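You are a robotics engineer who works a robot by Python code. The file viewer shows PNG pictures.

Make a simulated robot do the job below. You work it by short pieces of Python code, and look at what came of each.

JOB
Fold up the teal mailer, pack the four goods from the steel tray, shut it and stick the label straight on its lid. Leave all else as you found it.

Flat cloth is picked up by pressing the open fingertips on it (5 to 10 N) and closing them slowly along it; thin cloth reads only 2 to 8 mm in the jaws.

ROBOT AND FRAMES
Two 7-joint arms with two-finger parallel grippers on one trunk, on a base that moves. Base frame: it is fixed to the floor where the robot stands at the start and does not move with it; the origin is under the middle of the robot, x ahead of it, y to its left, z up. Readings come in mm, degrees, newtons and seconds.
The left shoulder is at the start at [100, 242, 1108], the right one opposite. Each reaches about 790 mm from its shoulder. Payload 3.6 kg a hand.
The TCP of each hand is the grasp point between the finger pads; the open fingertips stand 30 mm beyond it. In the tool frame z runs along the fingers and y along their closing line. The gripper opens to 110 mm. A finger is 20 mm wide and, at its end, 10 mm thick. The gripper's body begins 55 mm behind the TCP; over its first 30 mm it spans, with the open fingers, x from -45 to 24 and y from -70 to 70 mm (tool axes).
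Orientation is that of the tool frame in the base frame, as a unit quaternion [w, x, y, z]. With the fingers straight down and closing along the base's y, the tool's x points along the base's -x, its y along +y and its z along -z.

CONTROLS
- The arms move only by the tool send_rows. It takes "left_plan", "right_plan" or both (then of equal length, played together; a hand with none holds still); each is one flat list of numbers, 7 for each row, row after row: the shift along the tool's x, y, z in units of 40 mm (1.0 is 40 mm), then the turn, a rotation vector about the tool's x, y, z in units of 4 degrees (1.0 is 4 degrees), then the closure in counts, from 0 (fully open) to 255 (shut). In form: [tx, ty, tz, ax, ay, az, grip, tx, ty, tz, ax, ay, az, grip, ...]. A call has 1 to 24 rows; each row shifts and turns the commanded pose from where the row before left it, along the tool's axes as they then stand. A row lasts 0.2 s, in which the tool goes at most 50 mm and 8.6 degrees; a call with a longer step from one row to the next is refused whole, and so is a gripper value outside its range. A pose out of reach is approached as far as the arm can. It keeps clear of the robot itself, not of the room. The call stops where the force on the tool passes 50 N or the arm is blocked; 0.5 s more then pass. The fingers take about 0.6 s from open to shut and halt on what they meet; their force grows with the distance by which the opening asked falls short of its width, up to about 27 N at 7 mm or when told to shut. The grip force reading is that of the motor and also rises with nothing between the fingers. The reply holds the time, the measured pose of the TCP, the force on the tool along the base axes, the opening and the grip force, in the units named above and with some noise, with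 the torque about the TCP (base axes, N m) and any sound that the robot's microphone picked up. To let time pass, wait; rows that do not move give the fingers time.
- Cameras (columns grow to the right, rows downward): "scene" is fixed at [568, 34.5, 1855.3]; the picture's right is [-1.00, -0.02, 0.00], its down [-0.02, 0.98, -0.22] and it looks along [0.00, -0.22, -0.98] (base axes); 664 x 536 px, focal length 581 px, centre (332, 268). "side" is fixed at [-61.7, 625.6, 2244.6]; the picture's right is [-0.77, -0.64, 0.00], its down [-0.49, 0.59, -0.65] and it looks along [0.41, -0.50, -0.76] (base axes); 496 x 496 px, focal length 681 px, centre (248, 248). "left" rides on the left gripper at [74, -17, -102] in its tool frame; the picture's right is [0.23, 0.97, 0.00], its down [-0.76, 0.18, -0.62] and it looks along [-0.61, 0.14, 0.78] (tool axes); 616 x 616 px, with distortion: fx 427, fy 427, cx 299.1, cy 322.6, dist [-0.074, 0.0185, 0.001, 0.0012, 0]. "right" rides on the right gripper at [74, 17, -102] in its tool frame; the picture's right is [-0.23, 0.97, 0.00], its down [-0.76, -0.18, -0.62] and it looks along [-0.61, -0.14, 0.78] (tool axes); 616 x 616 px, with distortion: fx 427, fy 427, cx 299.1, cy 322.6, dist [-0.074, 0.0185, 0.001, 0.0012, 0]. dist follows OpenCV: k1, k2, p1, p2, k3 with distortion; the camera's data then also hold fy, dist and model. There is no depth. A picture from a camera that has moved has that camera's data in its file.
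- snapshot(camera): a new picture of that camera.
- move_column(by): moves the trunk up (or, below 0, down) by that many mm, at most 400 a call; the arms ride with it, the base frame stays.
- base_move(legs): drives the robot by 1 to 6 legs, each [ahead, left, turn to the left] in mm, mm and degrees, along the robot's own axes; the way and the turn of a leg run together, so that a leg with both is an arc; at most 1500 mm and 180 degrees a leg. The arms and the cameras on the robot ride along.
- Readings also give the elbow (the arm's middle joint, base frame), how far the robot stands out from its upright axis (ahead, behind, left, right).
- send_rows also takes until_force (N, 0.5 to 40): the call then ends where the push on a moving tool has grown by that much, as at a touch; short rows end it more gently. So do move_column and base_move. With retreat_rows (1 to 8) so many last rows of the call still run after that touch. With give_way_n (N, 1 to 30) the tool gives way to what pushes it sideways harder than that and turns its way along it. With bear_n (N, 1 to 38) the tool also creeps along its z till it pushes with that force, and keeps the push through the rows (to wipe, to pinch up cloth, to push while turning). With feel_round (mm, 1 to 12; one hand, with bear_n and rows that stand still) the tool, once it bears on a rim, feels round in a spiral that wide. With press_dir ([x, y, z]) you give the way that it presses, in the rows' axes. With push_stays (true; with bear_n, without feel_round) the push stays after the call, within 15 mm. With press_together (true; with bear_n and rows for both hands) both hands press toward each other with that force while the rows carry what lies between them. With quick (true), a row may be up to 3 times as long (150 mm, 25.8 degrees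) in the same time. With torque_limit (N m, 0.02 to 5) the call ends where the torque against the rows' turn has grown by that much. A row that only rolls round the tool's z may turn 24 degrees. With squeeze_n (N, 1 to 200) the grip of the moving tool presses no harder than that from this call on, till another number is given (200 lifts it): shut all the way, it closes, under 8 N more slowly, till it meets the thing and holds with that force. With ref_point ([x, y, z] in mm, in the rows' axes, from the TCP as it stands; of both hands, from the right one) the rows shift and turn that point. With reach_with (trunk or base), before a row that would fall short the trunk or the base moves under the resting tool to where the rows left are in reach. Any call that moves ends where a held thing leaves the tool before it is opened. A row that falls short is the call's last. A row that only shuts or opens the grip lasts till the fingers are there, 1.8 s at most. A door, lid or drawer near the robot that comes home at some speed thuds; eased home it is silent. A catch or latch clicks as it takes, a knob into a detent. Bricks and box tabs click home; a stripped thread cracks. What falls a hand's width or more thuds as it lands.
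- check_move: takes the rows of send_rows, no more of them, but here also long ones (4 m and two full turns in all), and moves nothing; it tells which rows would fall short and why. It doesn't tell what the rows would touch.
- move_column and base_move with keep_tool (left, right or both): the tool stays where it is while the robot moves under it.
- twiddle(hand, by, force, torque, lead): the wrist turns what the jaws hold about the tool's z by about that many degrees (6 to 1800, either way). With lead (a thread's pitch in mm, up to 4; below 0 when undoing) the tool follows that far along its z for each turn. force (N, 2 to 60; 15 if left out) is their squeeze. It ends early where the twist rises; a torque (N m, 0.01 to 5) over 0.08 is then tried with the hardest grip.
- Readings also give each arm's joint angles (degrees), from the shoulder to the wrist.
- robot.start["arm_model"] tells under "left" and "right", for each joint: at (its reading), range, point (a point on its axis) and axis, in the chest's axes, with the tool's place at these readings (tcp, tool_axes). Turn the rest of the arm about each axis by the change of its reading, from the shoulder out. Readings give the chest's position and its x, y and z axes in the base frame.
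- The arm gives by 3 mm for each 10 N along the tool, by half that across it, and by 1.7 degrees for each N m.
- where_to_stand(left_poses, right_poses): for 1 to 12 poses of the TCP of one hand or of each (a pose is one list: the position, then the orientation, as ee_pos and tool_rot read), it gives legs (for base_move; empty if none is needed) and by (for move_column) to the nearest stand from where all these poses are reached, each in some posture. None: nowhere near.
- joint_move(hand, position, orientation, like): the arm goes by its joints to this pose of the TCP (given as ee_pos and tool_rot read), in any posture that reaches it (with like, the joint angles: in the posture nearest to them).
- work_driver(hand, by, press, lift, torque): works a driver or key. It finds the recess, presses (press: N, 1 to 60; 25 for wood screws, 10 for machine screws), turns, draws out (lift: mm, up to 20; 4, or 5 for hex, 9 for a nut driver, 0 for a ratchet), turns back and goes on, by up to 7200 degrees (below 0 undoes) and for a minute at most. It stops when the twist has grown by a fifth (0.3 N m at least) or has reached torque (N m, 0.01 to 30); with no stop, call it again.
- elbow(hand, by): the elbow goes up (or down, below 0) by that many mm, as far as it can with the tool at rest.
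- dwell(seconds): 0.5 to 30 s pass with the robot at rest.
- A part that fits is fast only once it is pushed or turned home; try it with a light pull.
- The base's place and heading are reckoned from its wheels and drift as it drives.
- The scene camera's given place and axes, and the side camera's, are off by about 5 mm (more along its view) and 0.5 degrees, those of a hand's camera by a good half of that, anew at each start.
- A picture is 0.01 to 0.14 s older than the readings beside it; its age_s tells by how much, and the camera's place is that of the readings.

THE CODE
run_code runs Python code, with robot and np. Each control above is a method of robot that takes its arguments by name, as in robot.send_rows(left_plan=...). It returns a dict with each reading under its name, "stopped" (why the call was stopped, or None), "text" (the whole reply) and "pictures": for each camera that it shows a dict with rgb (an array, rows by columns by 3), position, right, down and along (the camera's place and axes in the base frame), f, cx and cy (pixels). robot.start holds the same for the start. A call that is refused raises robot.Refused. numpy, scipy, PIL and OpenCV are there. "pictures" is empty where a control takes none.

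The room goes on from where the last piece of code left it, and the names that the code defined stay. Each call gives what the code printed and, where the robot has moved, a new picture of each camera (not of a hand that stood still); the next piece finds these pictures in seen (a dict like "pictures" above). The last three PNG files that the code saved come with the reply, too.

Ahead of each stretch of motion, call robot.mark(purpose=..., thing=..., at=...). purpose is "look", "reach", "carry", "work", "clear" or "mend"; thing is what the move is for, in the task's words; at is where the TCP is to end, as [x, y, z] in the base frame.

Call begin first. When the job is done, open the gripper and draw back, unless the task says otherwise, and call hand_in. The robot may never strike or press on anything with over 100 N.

Request:
begin()

```text
The code runs in /workdir/runs/start0.
clock: 0.0
left_ee_pos: [404.0, -78.0, 972.0]
left_tool_rot: [-0.001, 0.0, 1.0, 0.001]
left_force: [0.2, 0.3, -0.4]
left_wrist_torque: [-0.04, 0.0, -0.02]
left_finger_gap: 110.2
left_finger_force: 0.0
left_joint angles: [119.1, -0.5, -95.9, 96.3, -104.8, 99.0, -115.5]
left_elbow: [398.5, 207.7, 1190.5]
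right_ee_pos: [314.8, -450.1, 931.0]
right_tool_rot: [0.0, -0.001, 1.0, 0.0]
right_force: [0.1, 0.1, 0.4]
right_wrist_torque: [0.03, -0.01, -0.02]
right_finger_gap: 110.0
right_finger_force: 0.0
right_joint angles: [18.9, 134.4, -35.2, 131.6, 129.4, -52.8, 28.1]
right_elbow: [101.9, -476.0, 1314.2]
trunk travel left (down, up): [-225.0, 538.0]
robot x, y, heading: [-1.1, -3.6, -0.1]
stands out: [476.0, 270.0, 295.0, 548.0]
chest position: [80.9, -0.3, 1111.0]
chest axes: [[0.9747, 0.0001, -0.2233], [0.0, 1.0, 0.0002], [0.2233, -0.0002, 0.9747]]
at 0 s; pictures: scene, right, left, side
```

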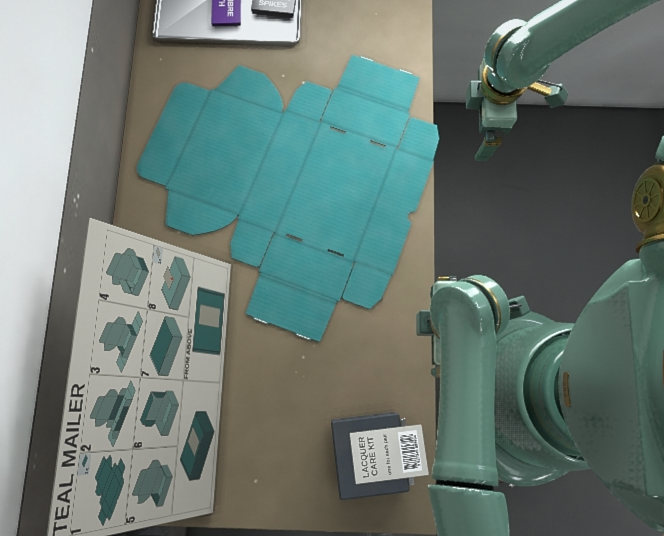

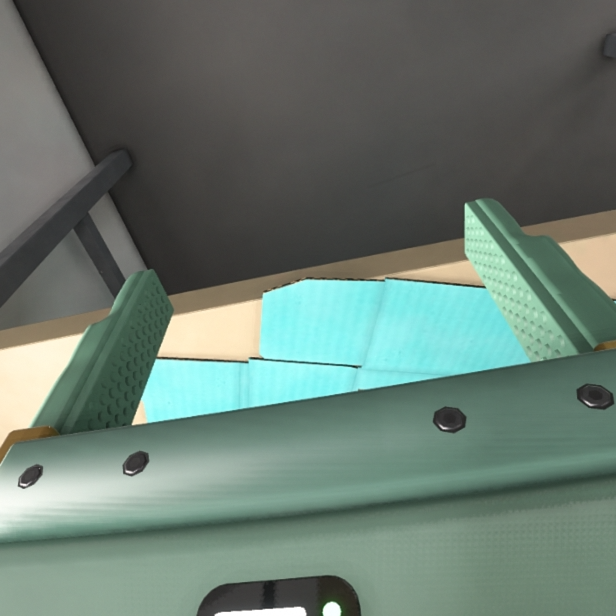

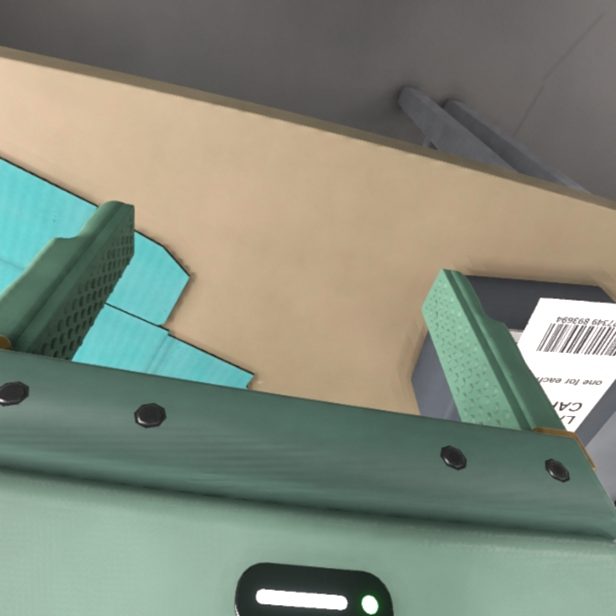

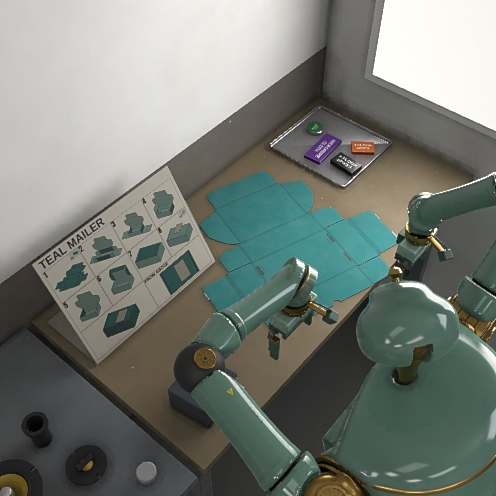

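```python
from PIL import Image
import cv2
print(robot.start.keys())
P=robot.start['pictures']
for k,v in P.items():
    print(k,{a:(b if a!='rgb' else b.shape) for a,b in v.items()})
print(robot.start['arm_model'])
def save(img,name,box=None,scale=1,rot=0):
    im=Image.fromarray(img)
    if box: im=im.crop(box)
    im=im.resize((int(im.width*scale),int(im.height*scale)),Image.LANCZOS)
    if rot: im=im.rotate(rot,expand=True)
    im.save(name)
sc=P['scene']['rgb']
save(sc,'a.png',(40,205,245,536),4.5,-90)
save(sc,'b.png',(120,0,460,360),3.5)
save(P['side']['rgb'],'c.png',(20,90,420,380),3.5)
```

```text
dict_keys(['stopped', 'text', 'clock', 'left_ee_pos', 'left_tool_rot', 'left_force', 'left_wrist_torque', 'left_finger_gap', 'left_finger_force', 'left_joint angles', 'left_elbow', 'right_ee_pos', 'right_tool_rot', 'right_force', 'right_wrist_torque', 'right_finger_gap', 'right_finger_force', 'right_joint angles', 'right_elbow', 'trunk travel left (down, up)', 'robot x, y, heading', 'stands out', 'chest position', 'chest axes', 'pictures', 'arm_model'])
scene {'position': array([ 568. ,   34.5, 1855.3]), 'right': array([-0.9998, -0.0202,  0.    ]), 'down': array([-0.0197,  0.9764, -0.2153]), 'along': array([ 0.0043, -0.2152, -0.9766]), 'f': 580.7, 'cx': 332.0, 'cy': 268.0, 'age_s': 0.074, 'rgb': (536, 664, 3)}
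right {'position': array([ 242.2, -432.7, 1033.9]), 'right': array([ 2.286e-01,  9.735e-01, -7.000e-04]), 'down': array([ 0.762 , -0.1784,  0.6225]), 'along': array([ 0.606 , -0.1428, -0.7826]), 'f': 427.0, 'cx': 299.1, 'cy': 322.6, 'fy': 427.0, 'dist': array([-0.074 ,  0.0185,  0.001 ,  0.0012,  0.    ]), 'model': 'radial', 'age_s': 0.085, 'rgb': (616, 616, 3)}
left {'position': array([ 329.6,  -94.5, 1074.6]), 'right': array([-0.2268,  0.9739,  0.0011]), 'down': array([0.7627, 0.1769, 0.6221]), 'along': array([ 0.6057,  0.1419, -0.7829]), 'f': 427.0, 'cx': 299.1, 'cy': 322.6, 'fy': 427.0, 'dist': array([-0.074 ,  0.0185,  0.001 ,  0.0012,  0.    ]), 'model': 'radial', 'age_s': 0.102, 'rgb': (616, 616, 3)}
side {'position': array([ -61.7,  625.6, 2244.6]), 'right': array([-0.7671, -0.6416,  0.    ]), 'down': array([-0.4898,  0.5856, -0.6458]), 'along': array([ 0.4143, -0.4954, -0.7635]), 'f': 681.4, 'cx': 248.0, 'cy': 248.0, 'age_s': 0.093, 'rgb': (496, 496, 3)}
{'left': {'at': [119.05, -0.47, -95.94, 96.27, -104.81, 99.03, -115.52], 'range': [[-66.0, 170.0], [-23.0, 147.0], [-147.0, 147.0], [2.0, 144.0], [-164.0, 164.0], [-164.0, 164.0], [-172.0, 172.0]], 'point': [[19.4, 173.9, 0.1], [19.4, 242.0, 0.1], [101.2, 241.2, 45.6], [293.3, 210.4, 149.0], [313.9, 116.0, 149.3], [303.6, -77.5, 120.6], [315.9, -77.5, 66.9]], 'axis': [[-0.0001, -1.0, 0.0002], [-0.486, 0.0002, 0.8739], [-0.8739, 0.0081, -0.486], [0.4842, 0.1032, -0.8689], [0.0526, 0.9878, 0.1467], [0.6503, 0.3735, 0.6615], [-0.2232, 0.0013, 0.9748]], 'slides': [False, False, False, False, False, False, False], 'tcp': [346.0, -77.7, -64.6], 'tool_axes': [[-0.9748, 0.0002, -0.2232], [0.0005, 1.0, -0.0012], [0.2232, -0.0013, -0.9748]]}, 'right': {'at': [18.91, 134.42, -35.18, 131.58, 129.42, -52.78, 28.05], 'range':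 [[-66.0, 170.0], [-23.0, 147.0], [-147.0, 147.0], [2.0, 144.0], [-164.0, 164.0], [-164.0, 164.0], [-172.0, 172.0]], 'point': [[19.4, -173.4, 0.2], [19.4, -241.5, 0.2], [-1.9, -308.3, 62.2], [-25.1, -476.0, 203.2], [63.9, -483.5, 166.2], [226.2, -449.8, 62.0], [238.5, -449.8, 8.4]], 'axis': [[-0.0001, -1.0, 0.0002], [-0.9459, 0.0, -0.3246], [-0.2272, -0.7141, 0.6622], [0.3555, 0.5722, 0.739], [0.829, 0.1722, -0.5321], [0.5079, -0.7649, -0.3962], [0.2234, -0.0007, -0.9747]], 'slides': [False, False, False, False, False, False, False], 'tcp': [268.7, -449.9, -123.2], 'tool_axes': [[-0.9747, 0.0009, -0.2234], [0.001, 1.0, -0.0005], [0.2234, -0.0007, -0.9747]]}}
at 0 s; pictures: a.png, b.png, c.png
```

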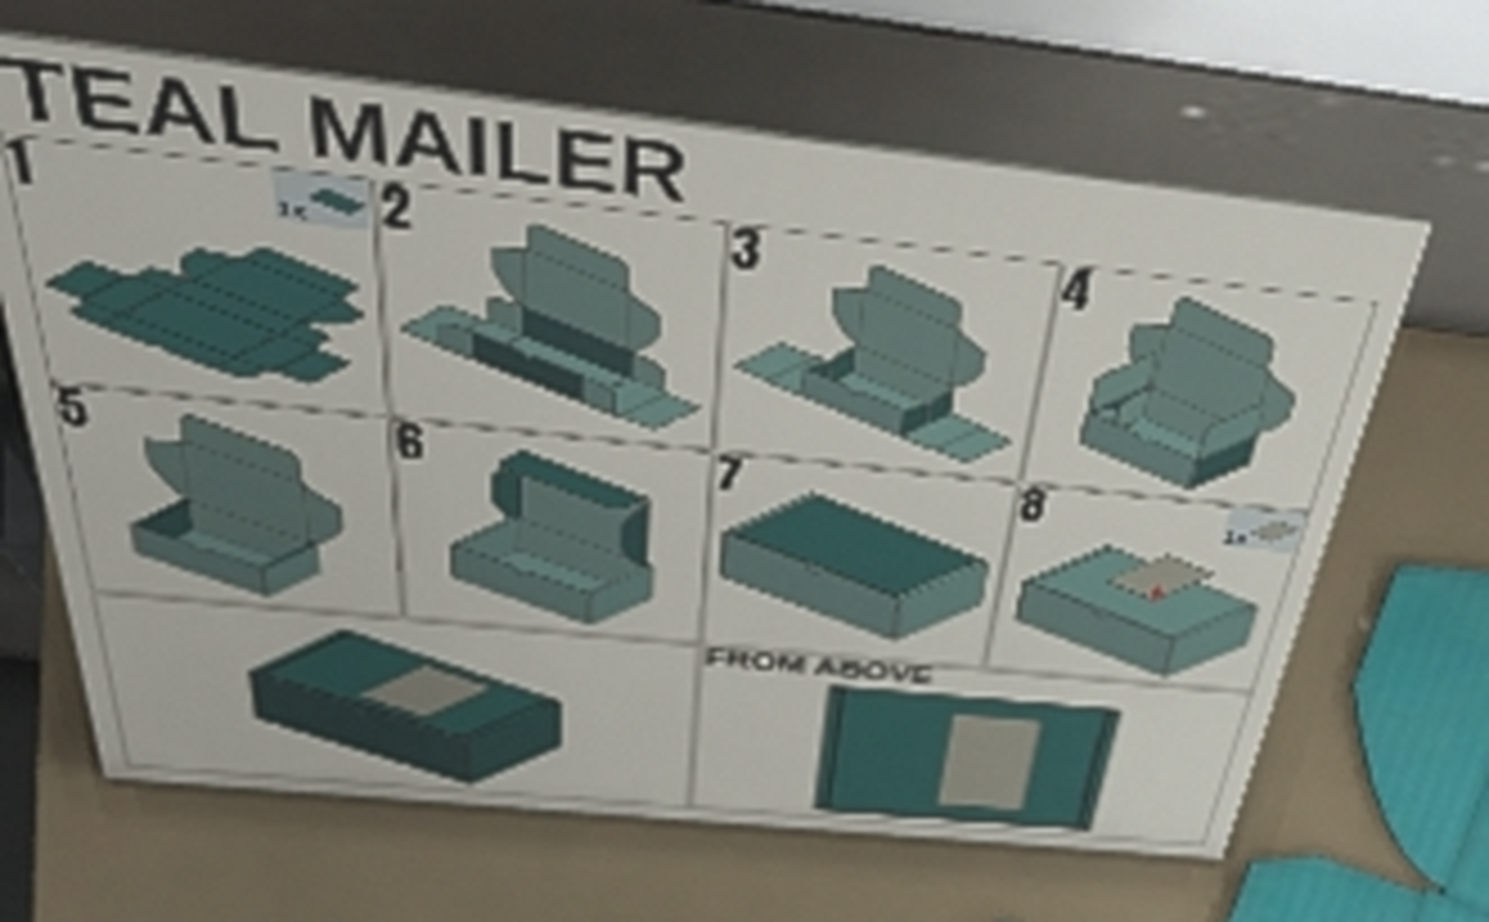

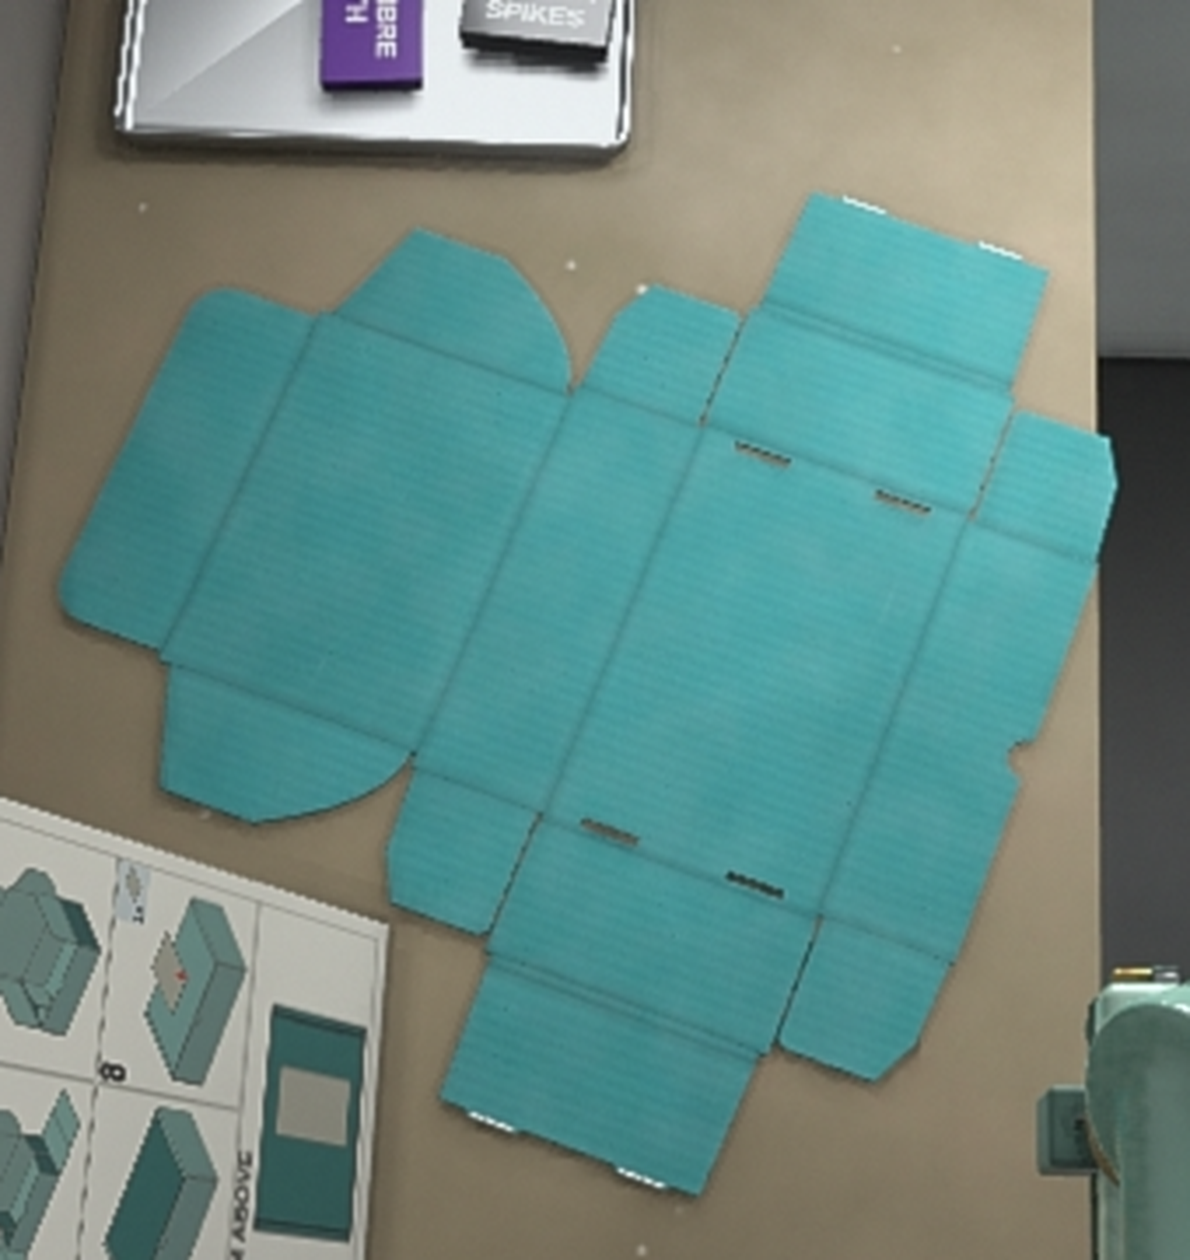

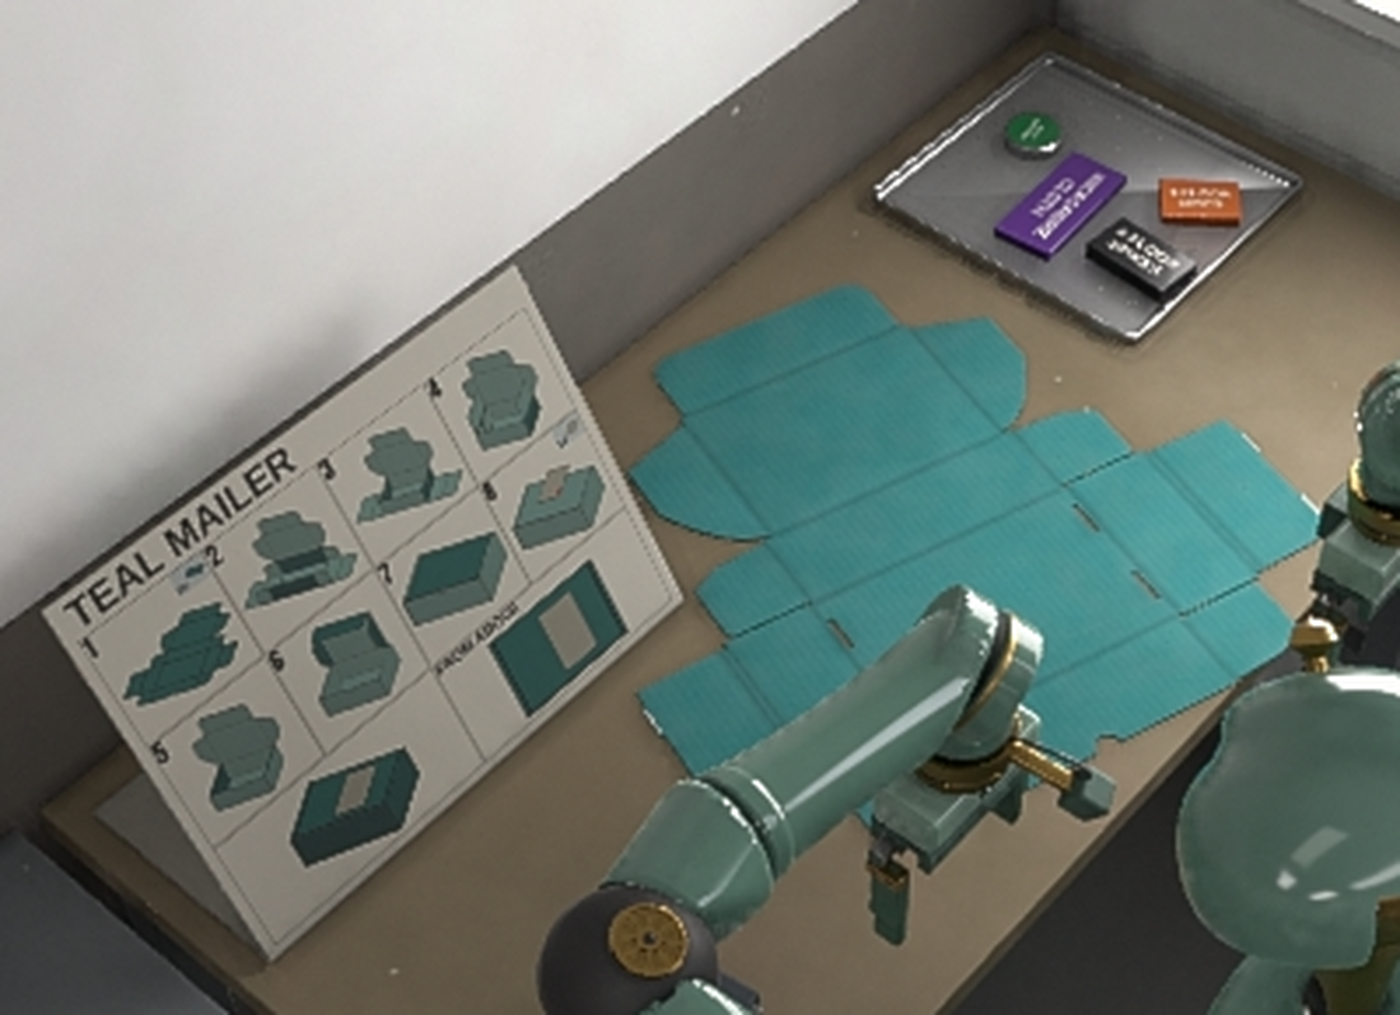

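```python
def snap(c,n=1):
    acc=None
    for i in range(n):
        r=robot.snapshot(camera=c); p=r['pictures'][c]
        acc=p['rgb'].astype(float) if acc is None else acc+p['rgb']
    p=dict(p); p['rgb']=(acc/n).round().astype(np.uint8); return p
def ray(p,u,v):
    if 'dist' in p:
        K=np.array([[p['f'],0,p['cx']],[0,p['fy'],p['cy']],[0,0,1.]])
        x,y=cv2.undistortPoints(np.array([[[u,v]]],float),K,np.array(p['dist']))[0,0]
    else: x,y=(u-p['cx'])/p['f'],(v-p['cy'])/p['f']
    d=np.array(p['along'])+x*np.array(p['right'])+y*np.array(p['down'])
    return np.array(p['position'],float),d/np.linalg.norm(d)
def onz(p,u,v,z):
    o,d=ray(p,u,v); return o+d*(z-o[2])/d[2]
def proj(p,X):
    X=np.atleast_2d(np.array(X,float))-p['position']
    z=X@p['along']; x=X@p['right']/z; y=X@p['down']/z
    if 'dist' in p:
        k1,k2,p1,p2,k3=p['dist']; r2=x*x+y*y; f=1+k1*r2+k2*r2*r2+k3*r2**3
        x,y=x*f+2*p1*x*y+p2*(r2+2*x*x), y*f+p1*(r2+2*y*y)+2*p2*x*y
    return np.stack([p['cx']+p['f']*x,p['cy']+p['f']*y],1)
def tri(*obs):
    A=np.zeros((3,3));b=np.zeros(3);L=[]
    for p,u,v in obs:
        o,d=ray(p,u,v);M=np.eye(3)-np.outer(d,d);A+=M;b+=M@o;L.append((M,o))
    X=np.linalg.solve(A,b); return X.round(1),[round(float(np.linalg.norm(M@(X-o))),1) for M,o in L]
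S0={c:snap(c,8) for c in ['scene','side','left','right']}
sc,sd=S0['scene'],S0['side']
def b2(x,y): return (120+x/3.5-.5,y/3.5-.5)
def c2(x,y): return (20+x/3.5-.5,90+y/3.5-.5)
pairs={'lidflapR':((417,229),(990,318)),'innerR_back':((812,192),(1224,420)),'slotRb':((762,453),(1087,517)),'slotRf':((902,502),(1146,584)),'slotLb':((610,831),(840,632)),'innerL_back':((440,1098),(636,693)),'lidL':((162,786),(630,475)),'notch':((1008,757),(1102,736)),'lidcornerR':((572,392),(1010,432))}
for k,(a,b) in pairs.items():
    print(k,tri((sc,*b2(*a)),(sd,*c2(*b))))
save(sc['rgb'],'a.png',(320,400,440,510),9)
save(sd['rgb'],'b.png',(260,95,400,195),9)
save(S0['right']['rgb'],'c.png',(100,200,560,440),3)
```

```text
lidflapR (array([ 766.6, -614.8,  804.7]), [4.2, 4.2])
innerR_back (array([ 541.1, -637.6,  811.6]), [2.9, 2.9])
slotRb (array([ 565.9, -475.3,  813.8]), [4.2, 4.2])
slotRf (array([ 488.7, -445.4,  818.1]), [3.8, 3.8])
slotLb (array([ 641.2, -255.1,  819.9]), [5.0, 5.0])
innerL_back (array([ 722. , -111.7,  821.3]), [6.2, 6.2])
lidL (array([ 882.2, -278.8,  808. ]), [6.1, 6.1])
notch (array([ 430.8, -300.5,  821.9]), [5.8, 5.8])
lidcornerR (array([ 672.7, -515.1,  806.2]), [5.5, 5.5])
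at 0 s; pictures: a.png, b.png, c.png
```

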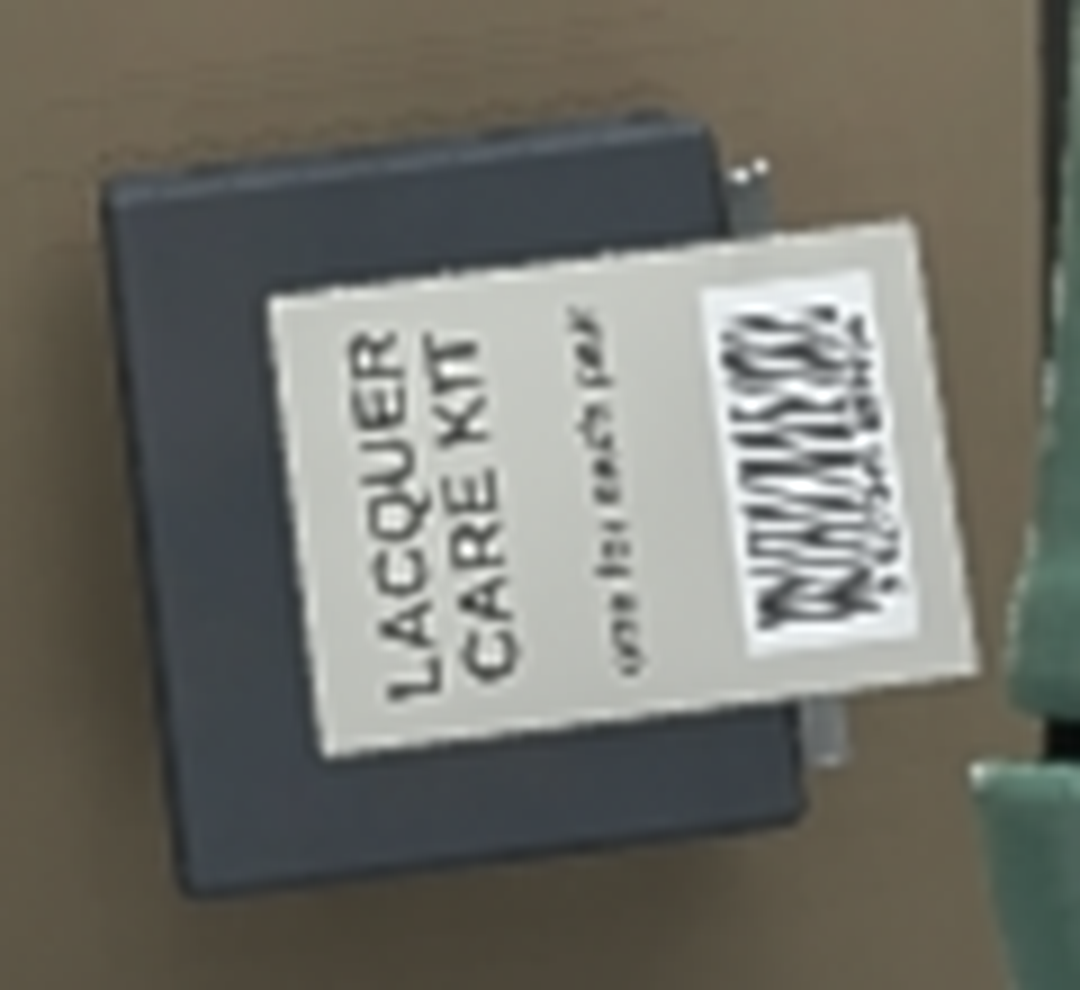

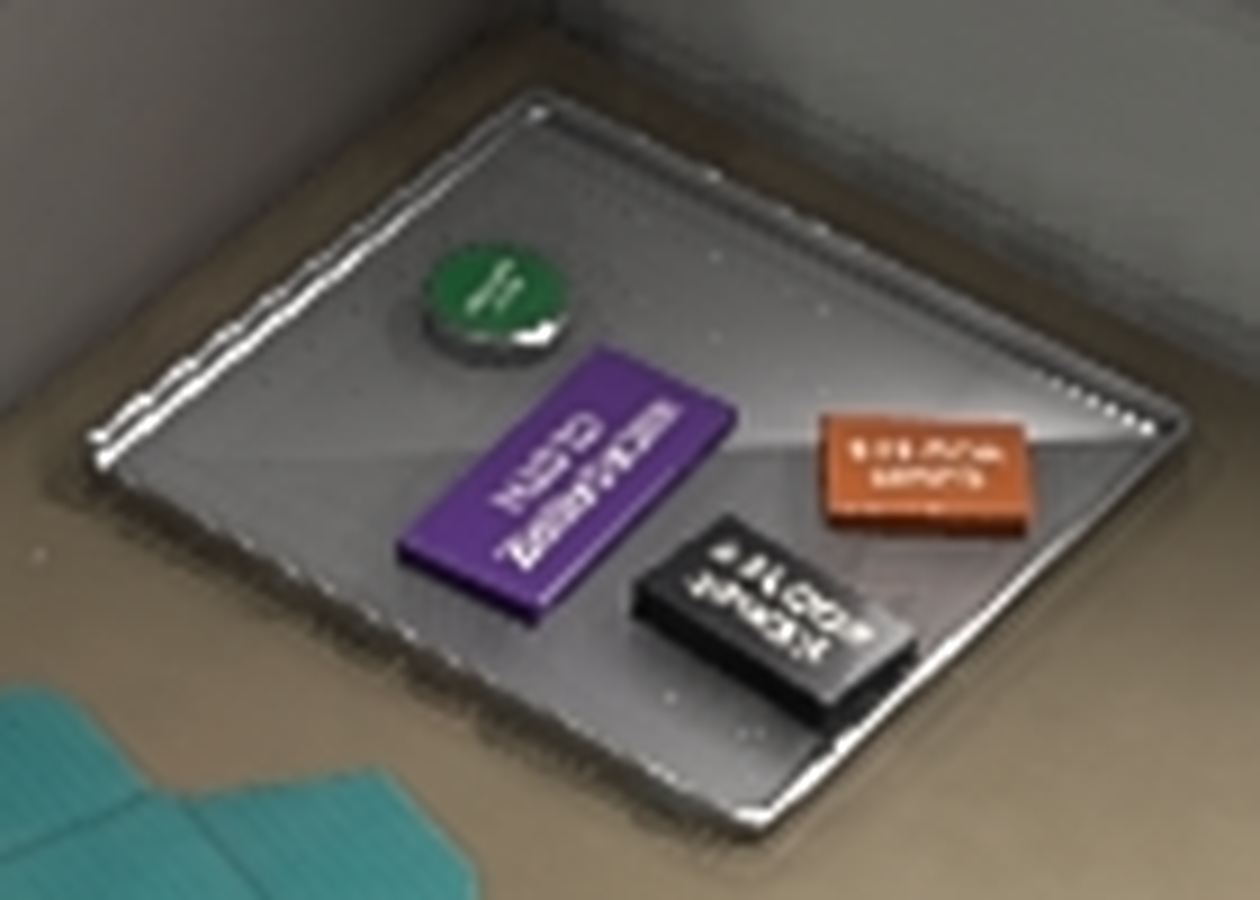

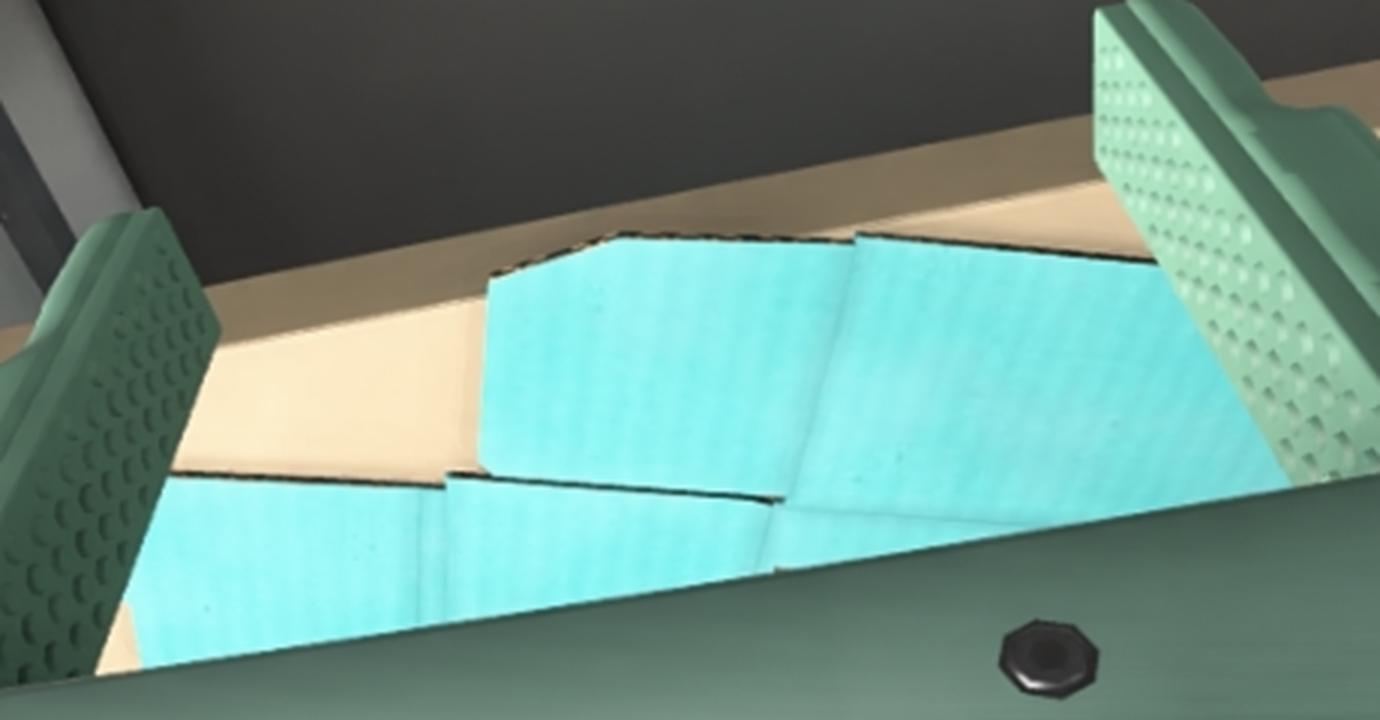

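```python
rc,lc=S0['right'],S0['left']
def r2(x,y): return (100+x/3-.5,200+y/3-.5)
for a,b in [((490,280),(1109,437)),((618,238),(1117,483)),((857,236),(1097,560)),((780,502),(972,517)),((447,477),(1012,392))]:
    print(tri((rc,*r2(*a)),(sc,*b2(*b))))
for a,b in [((190,277),(876,1080)),((163,244),(917,1042)),((254,374),(698,1195))]:
    print(tri((lc,*a),(sc,*b2(*b))))
def ortho(p,z,x0,x1,y0,y1,s):
    # image: up = +x, left=+y
    xs=np.arange(x1,x0,-1/s); ys=np.arange(y1,y0,-1/s)
    Y,X=np.meshgrid(ys,xs)
    uv=proj(p,np.stack([X.ravel(),Y.ravel(),np.full(X.size,z)],1)).astype(np.float32)
    return cv2.remap(p['rgb'],uv[:,0].reshape(X.shape),uv[:,1].reshape(X.shape),cv2.INTER_CUBIC)
save(lc['rgb'],'a.png',(0,140,310,400),4)
save(lc['rgb'],'b.png',(380,230,616,500),4)
Image.fromarray(ortho(sc,810,330,1000,-720,-20,2)).save('c.png')
```

```text
(array([ 377.7, -484.4,  821.5]), [3.2, 3.2])
(array([ 374.1, -457.4,  820.8]), [3.3, 3.3])
(array([ 385.7, -412.1,  818.8]), [2.7, 2.7])
(array([ 453.6, -436.5,  819.9]), [3.6, 3.6])
(array([ 430.2, -510.7,  819.1]), [2.3, 2.3])
(array([ 503.1, -126.9,  820.3]), [5.7, 5.7])
(array([ 481.6, -147. ,  819.9]), [5.5, 5.5])
(array([594.3, -66.8, 813.4]), [5.7, 5.7])
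at 0 s; pictures: a.png, b.png, c.png
```

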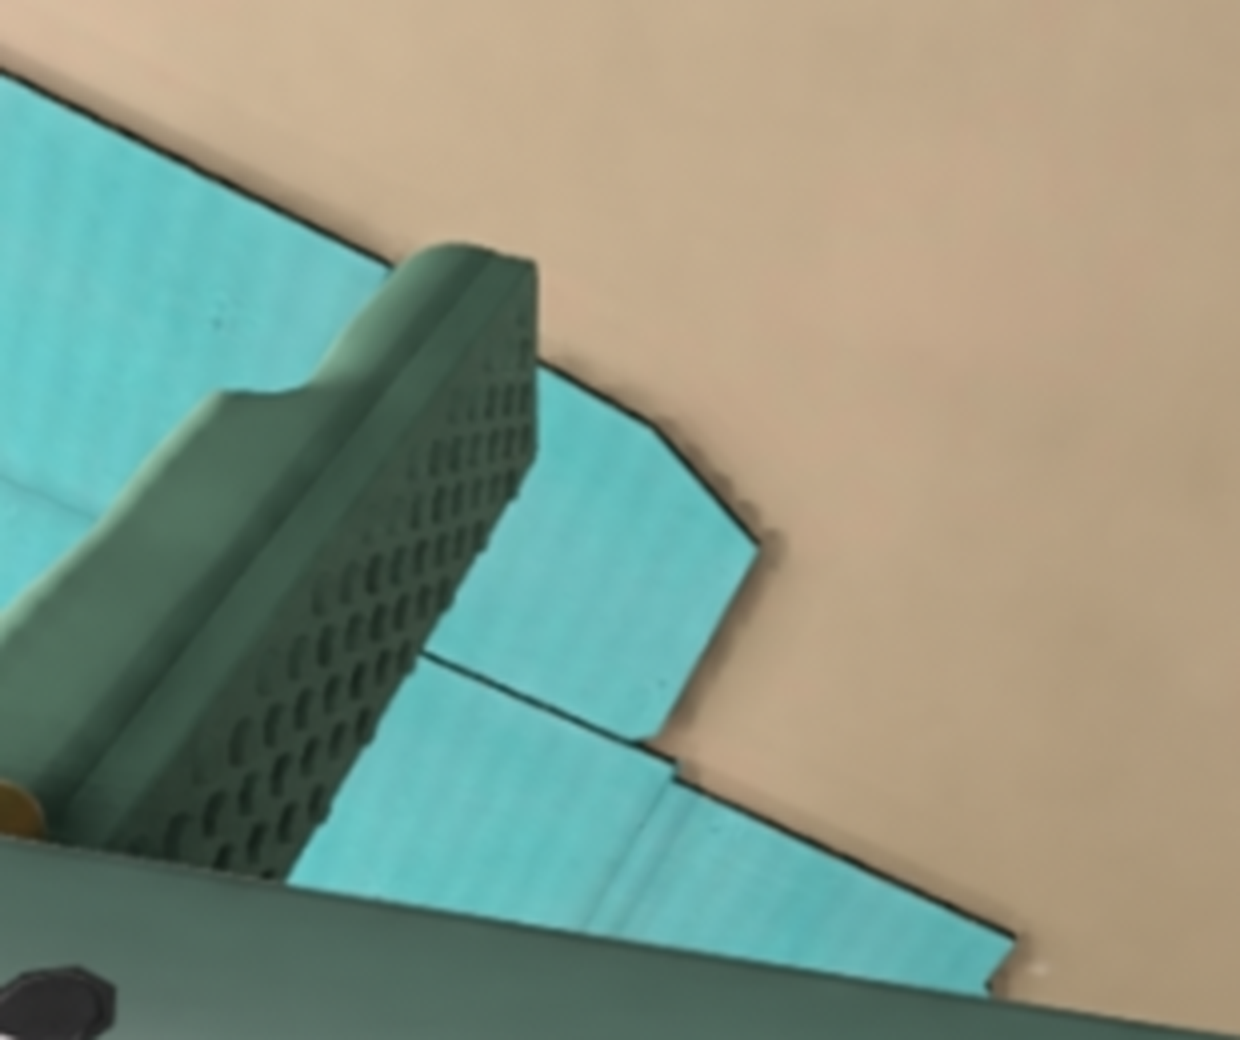

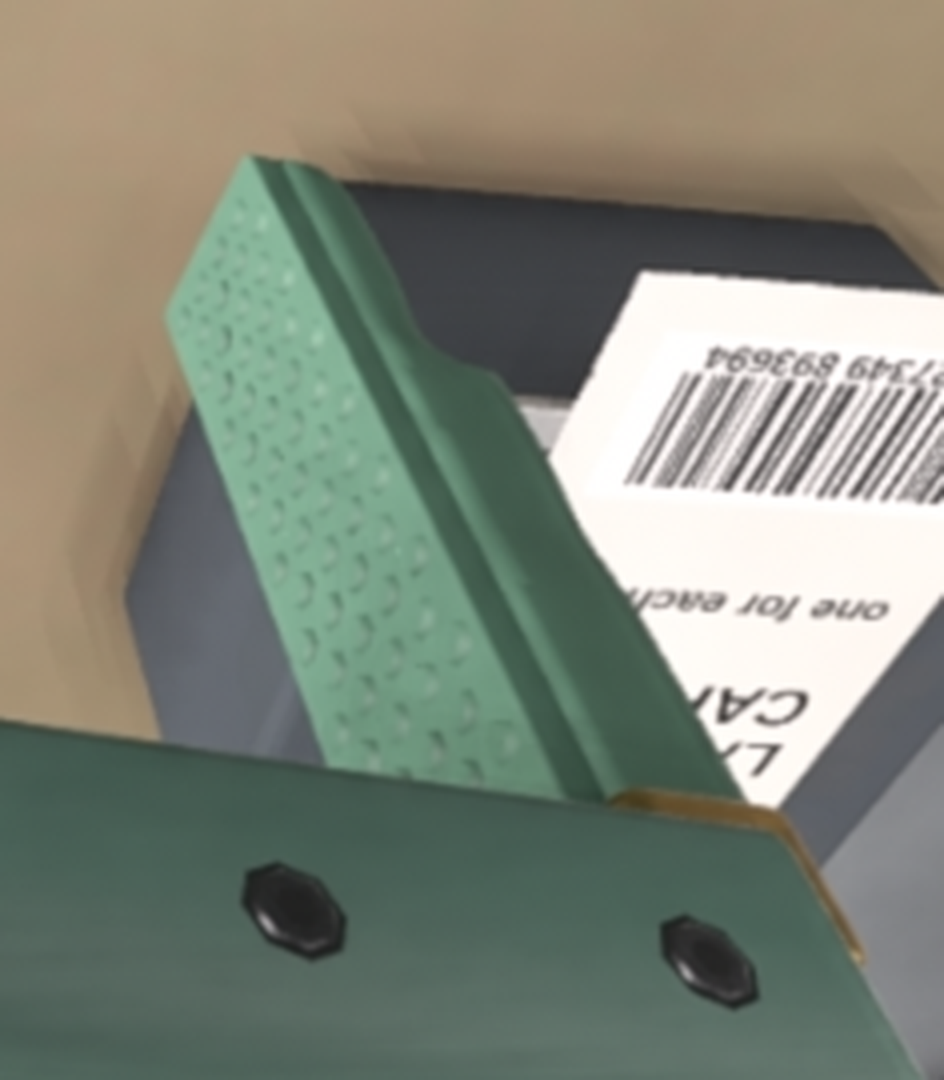

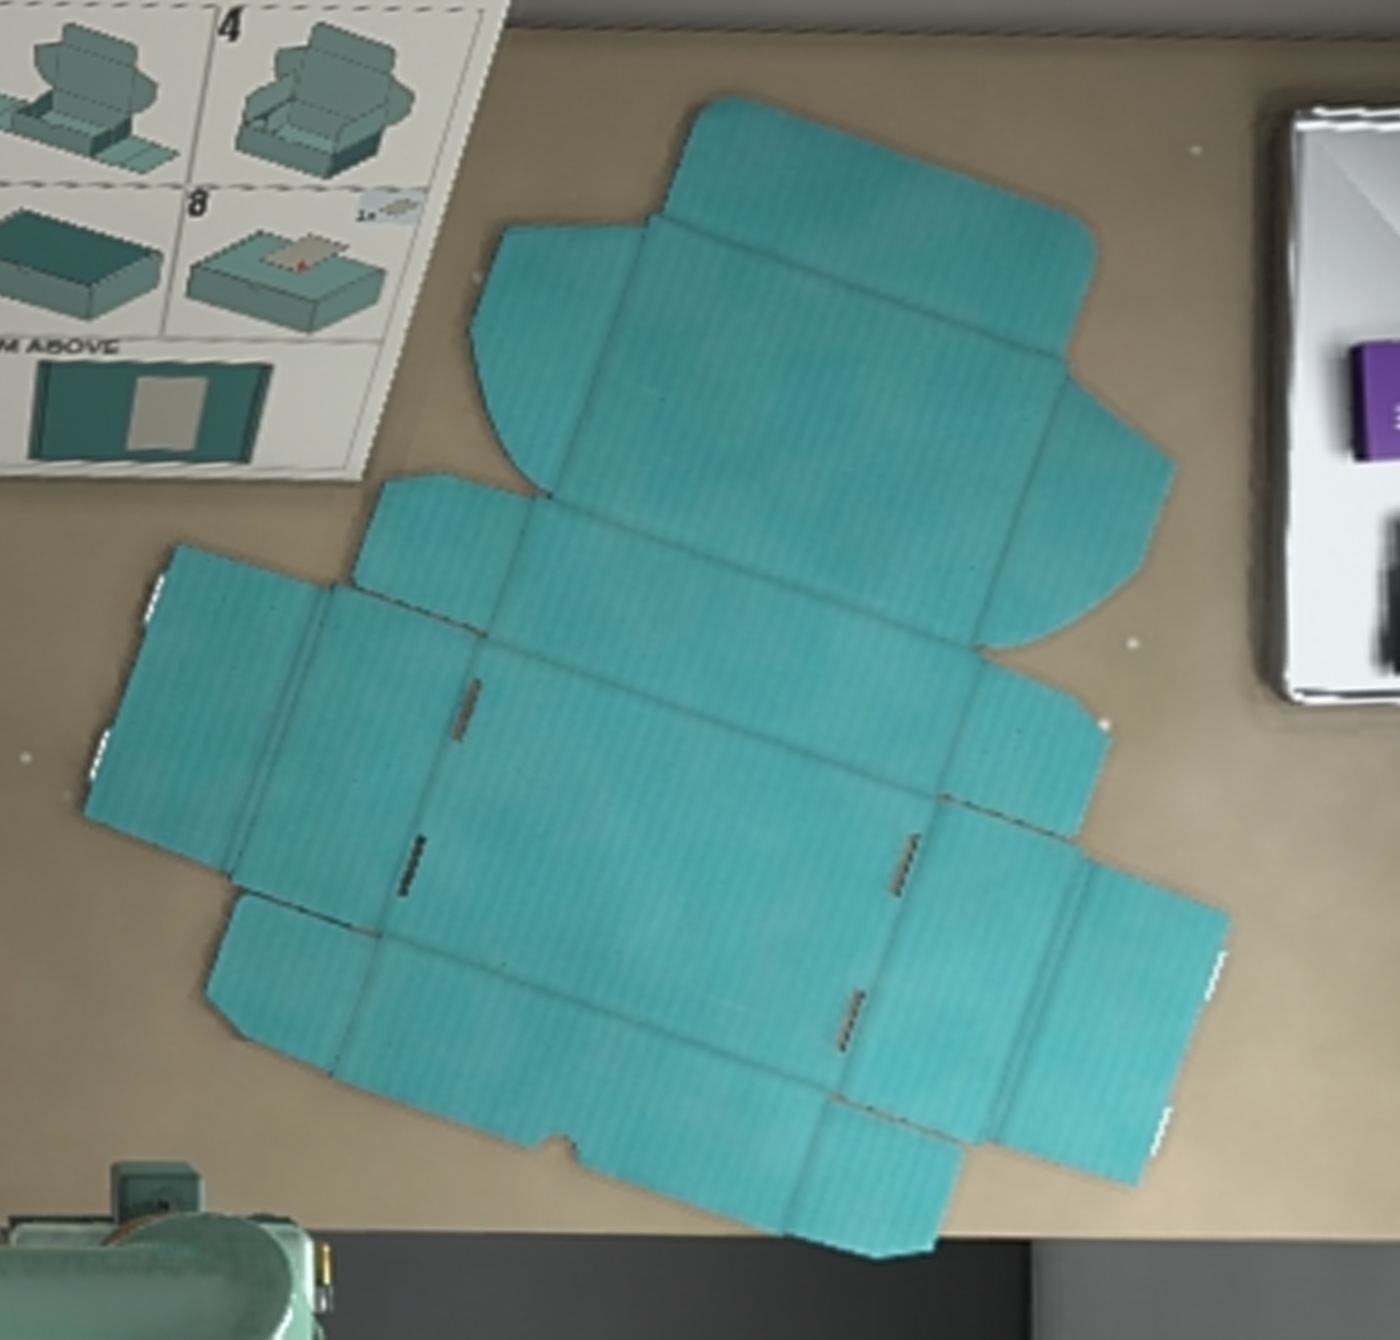

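```python
sc=snap('scene',20); sd=snap('side',20); S0['scene']=sc; S0['side']=sd
Image.fromarray(ortho(sd,815,330,1000,-720,-20,2)).save('a.png')
Image.fromarray(ortho(sc,815,330,1000,-720,-20,2)).save('b.png')
a=ortho(rc,815,330,600,-650,-300,3);b=ortho(lc,815,380,650,-300,50,3)
Image.fromarray(np.vstack([b,a])).save('c.png')
```

```text
at 0 s; pictures: a.png, b.png, c.png
```

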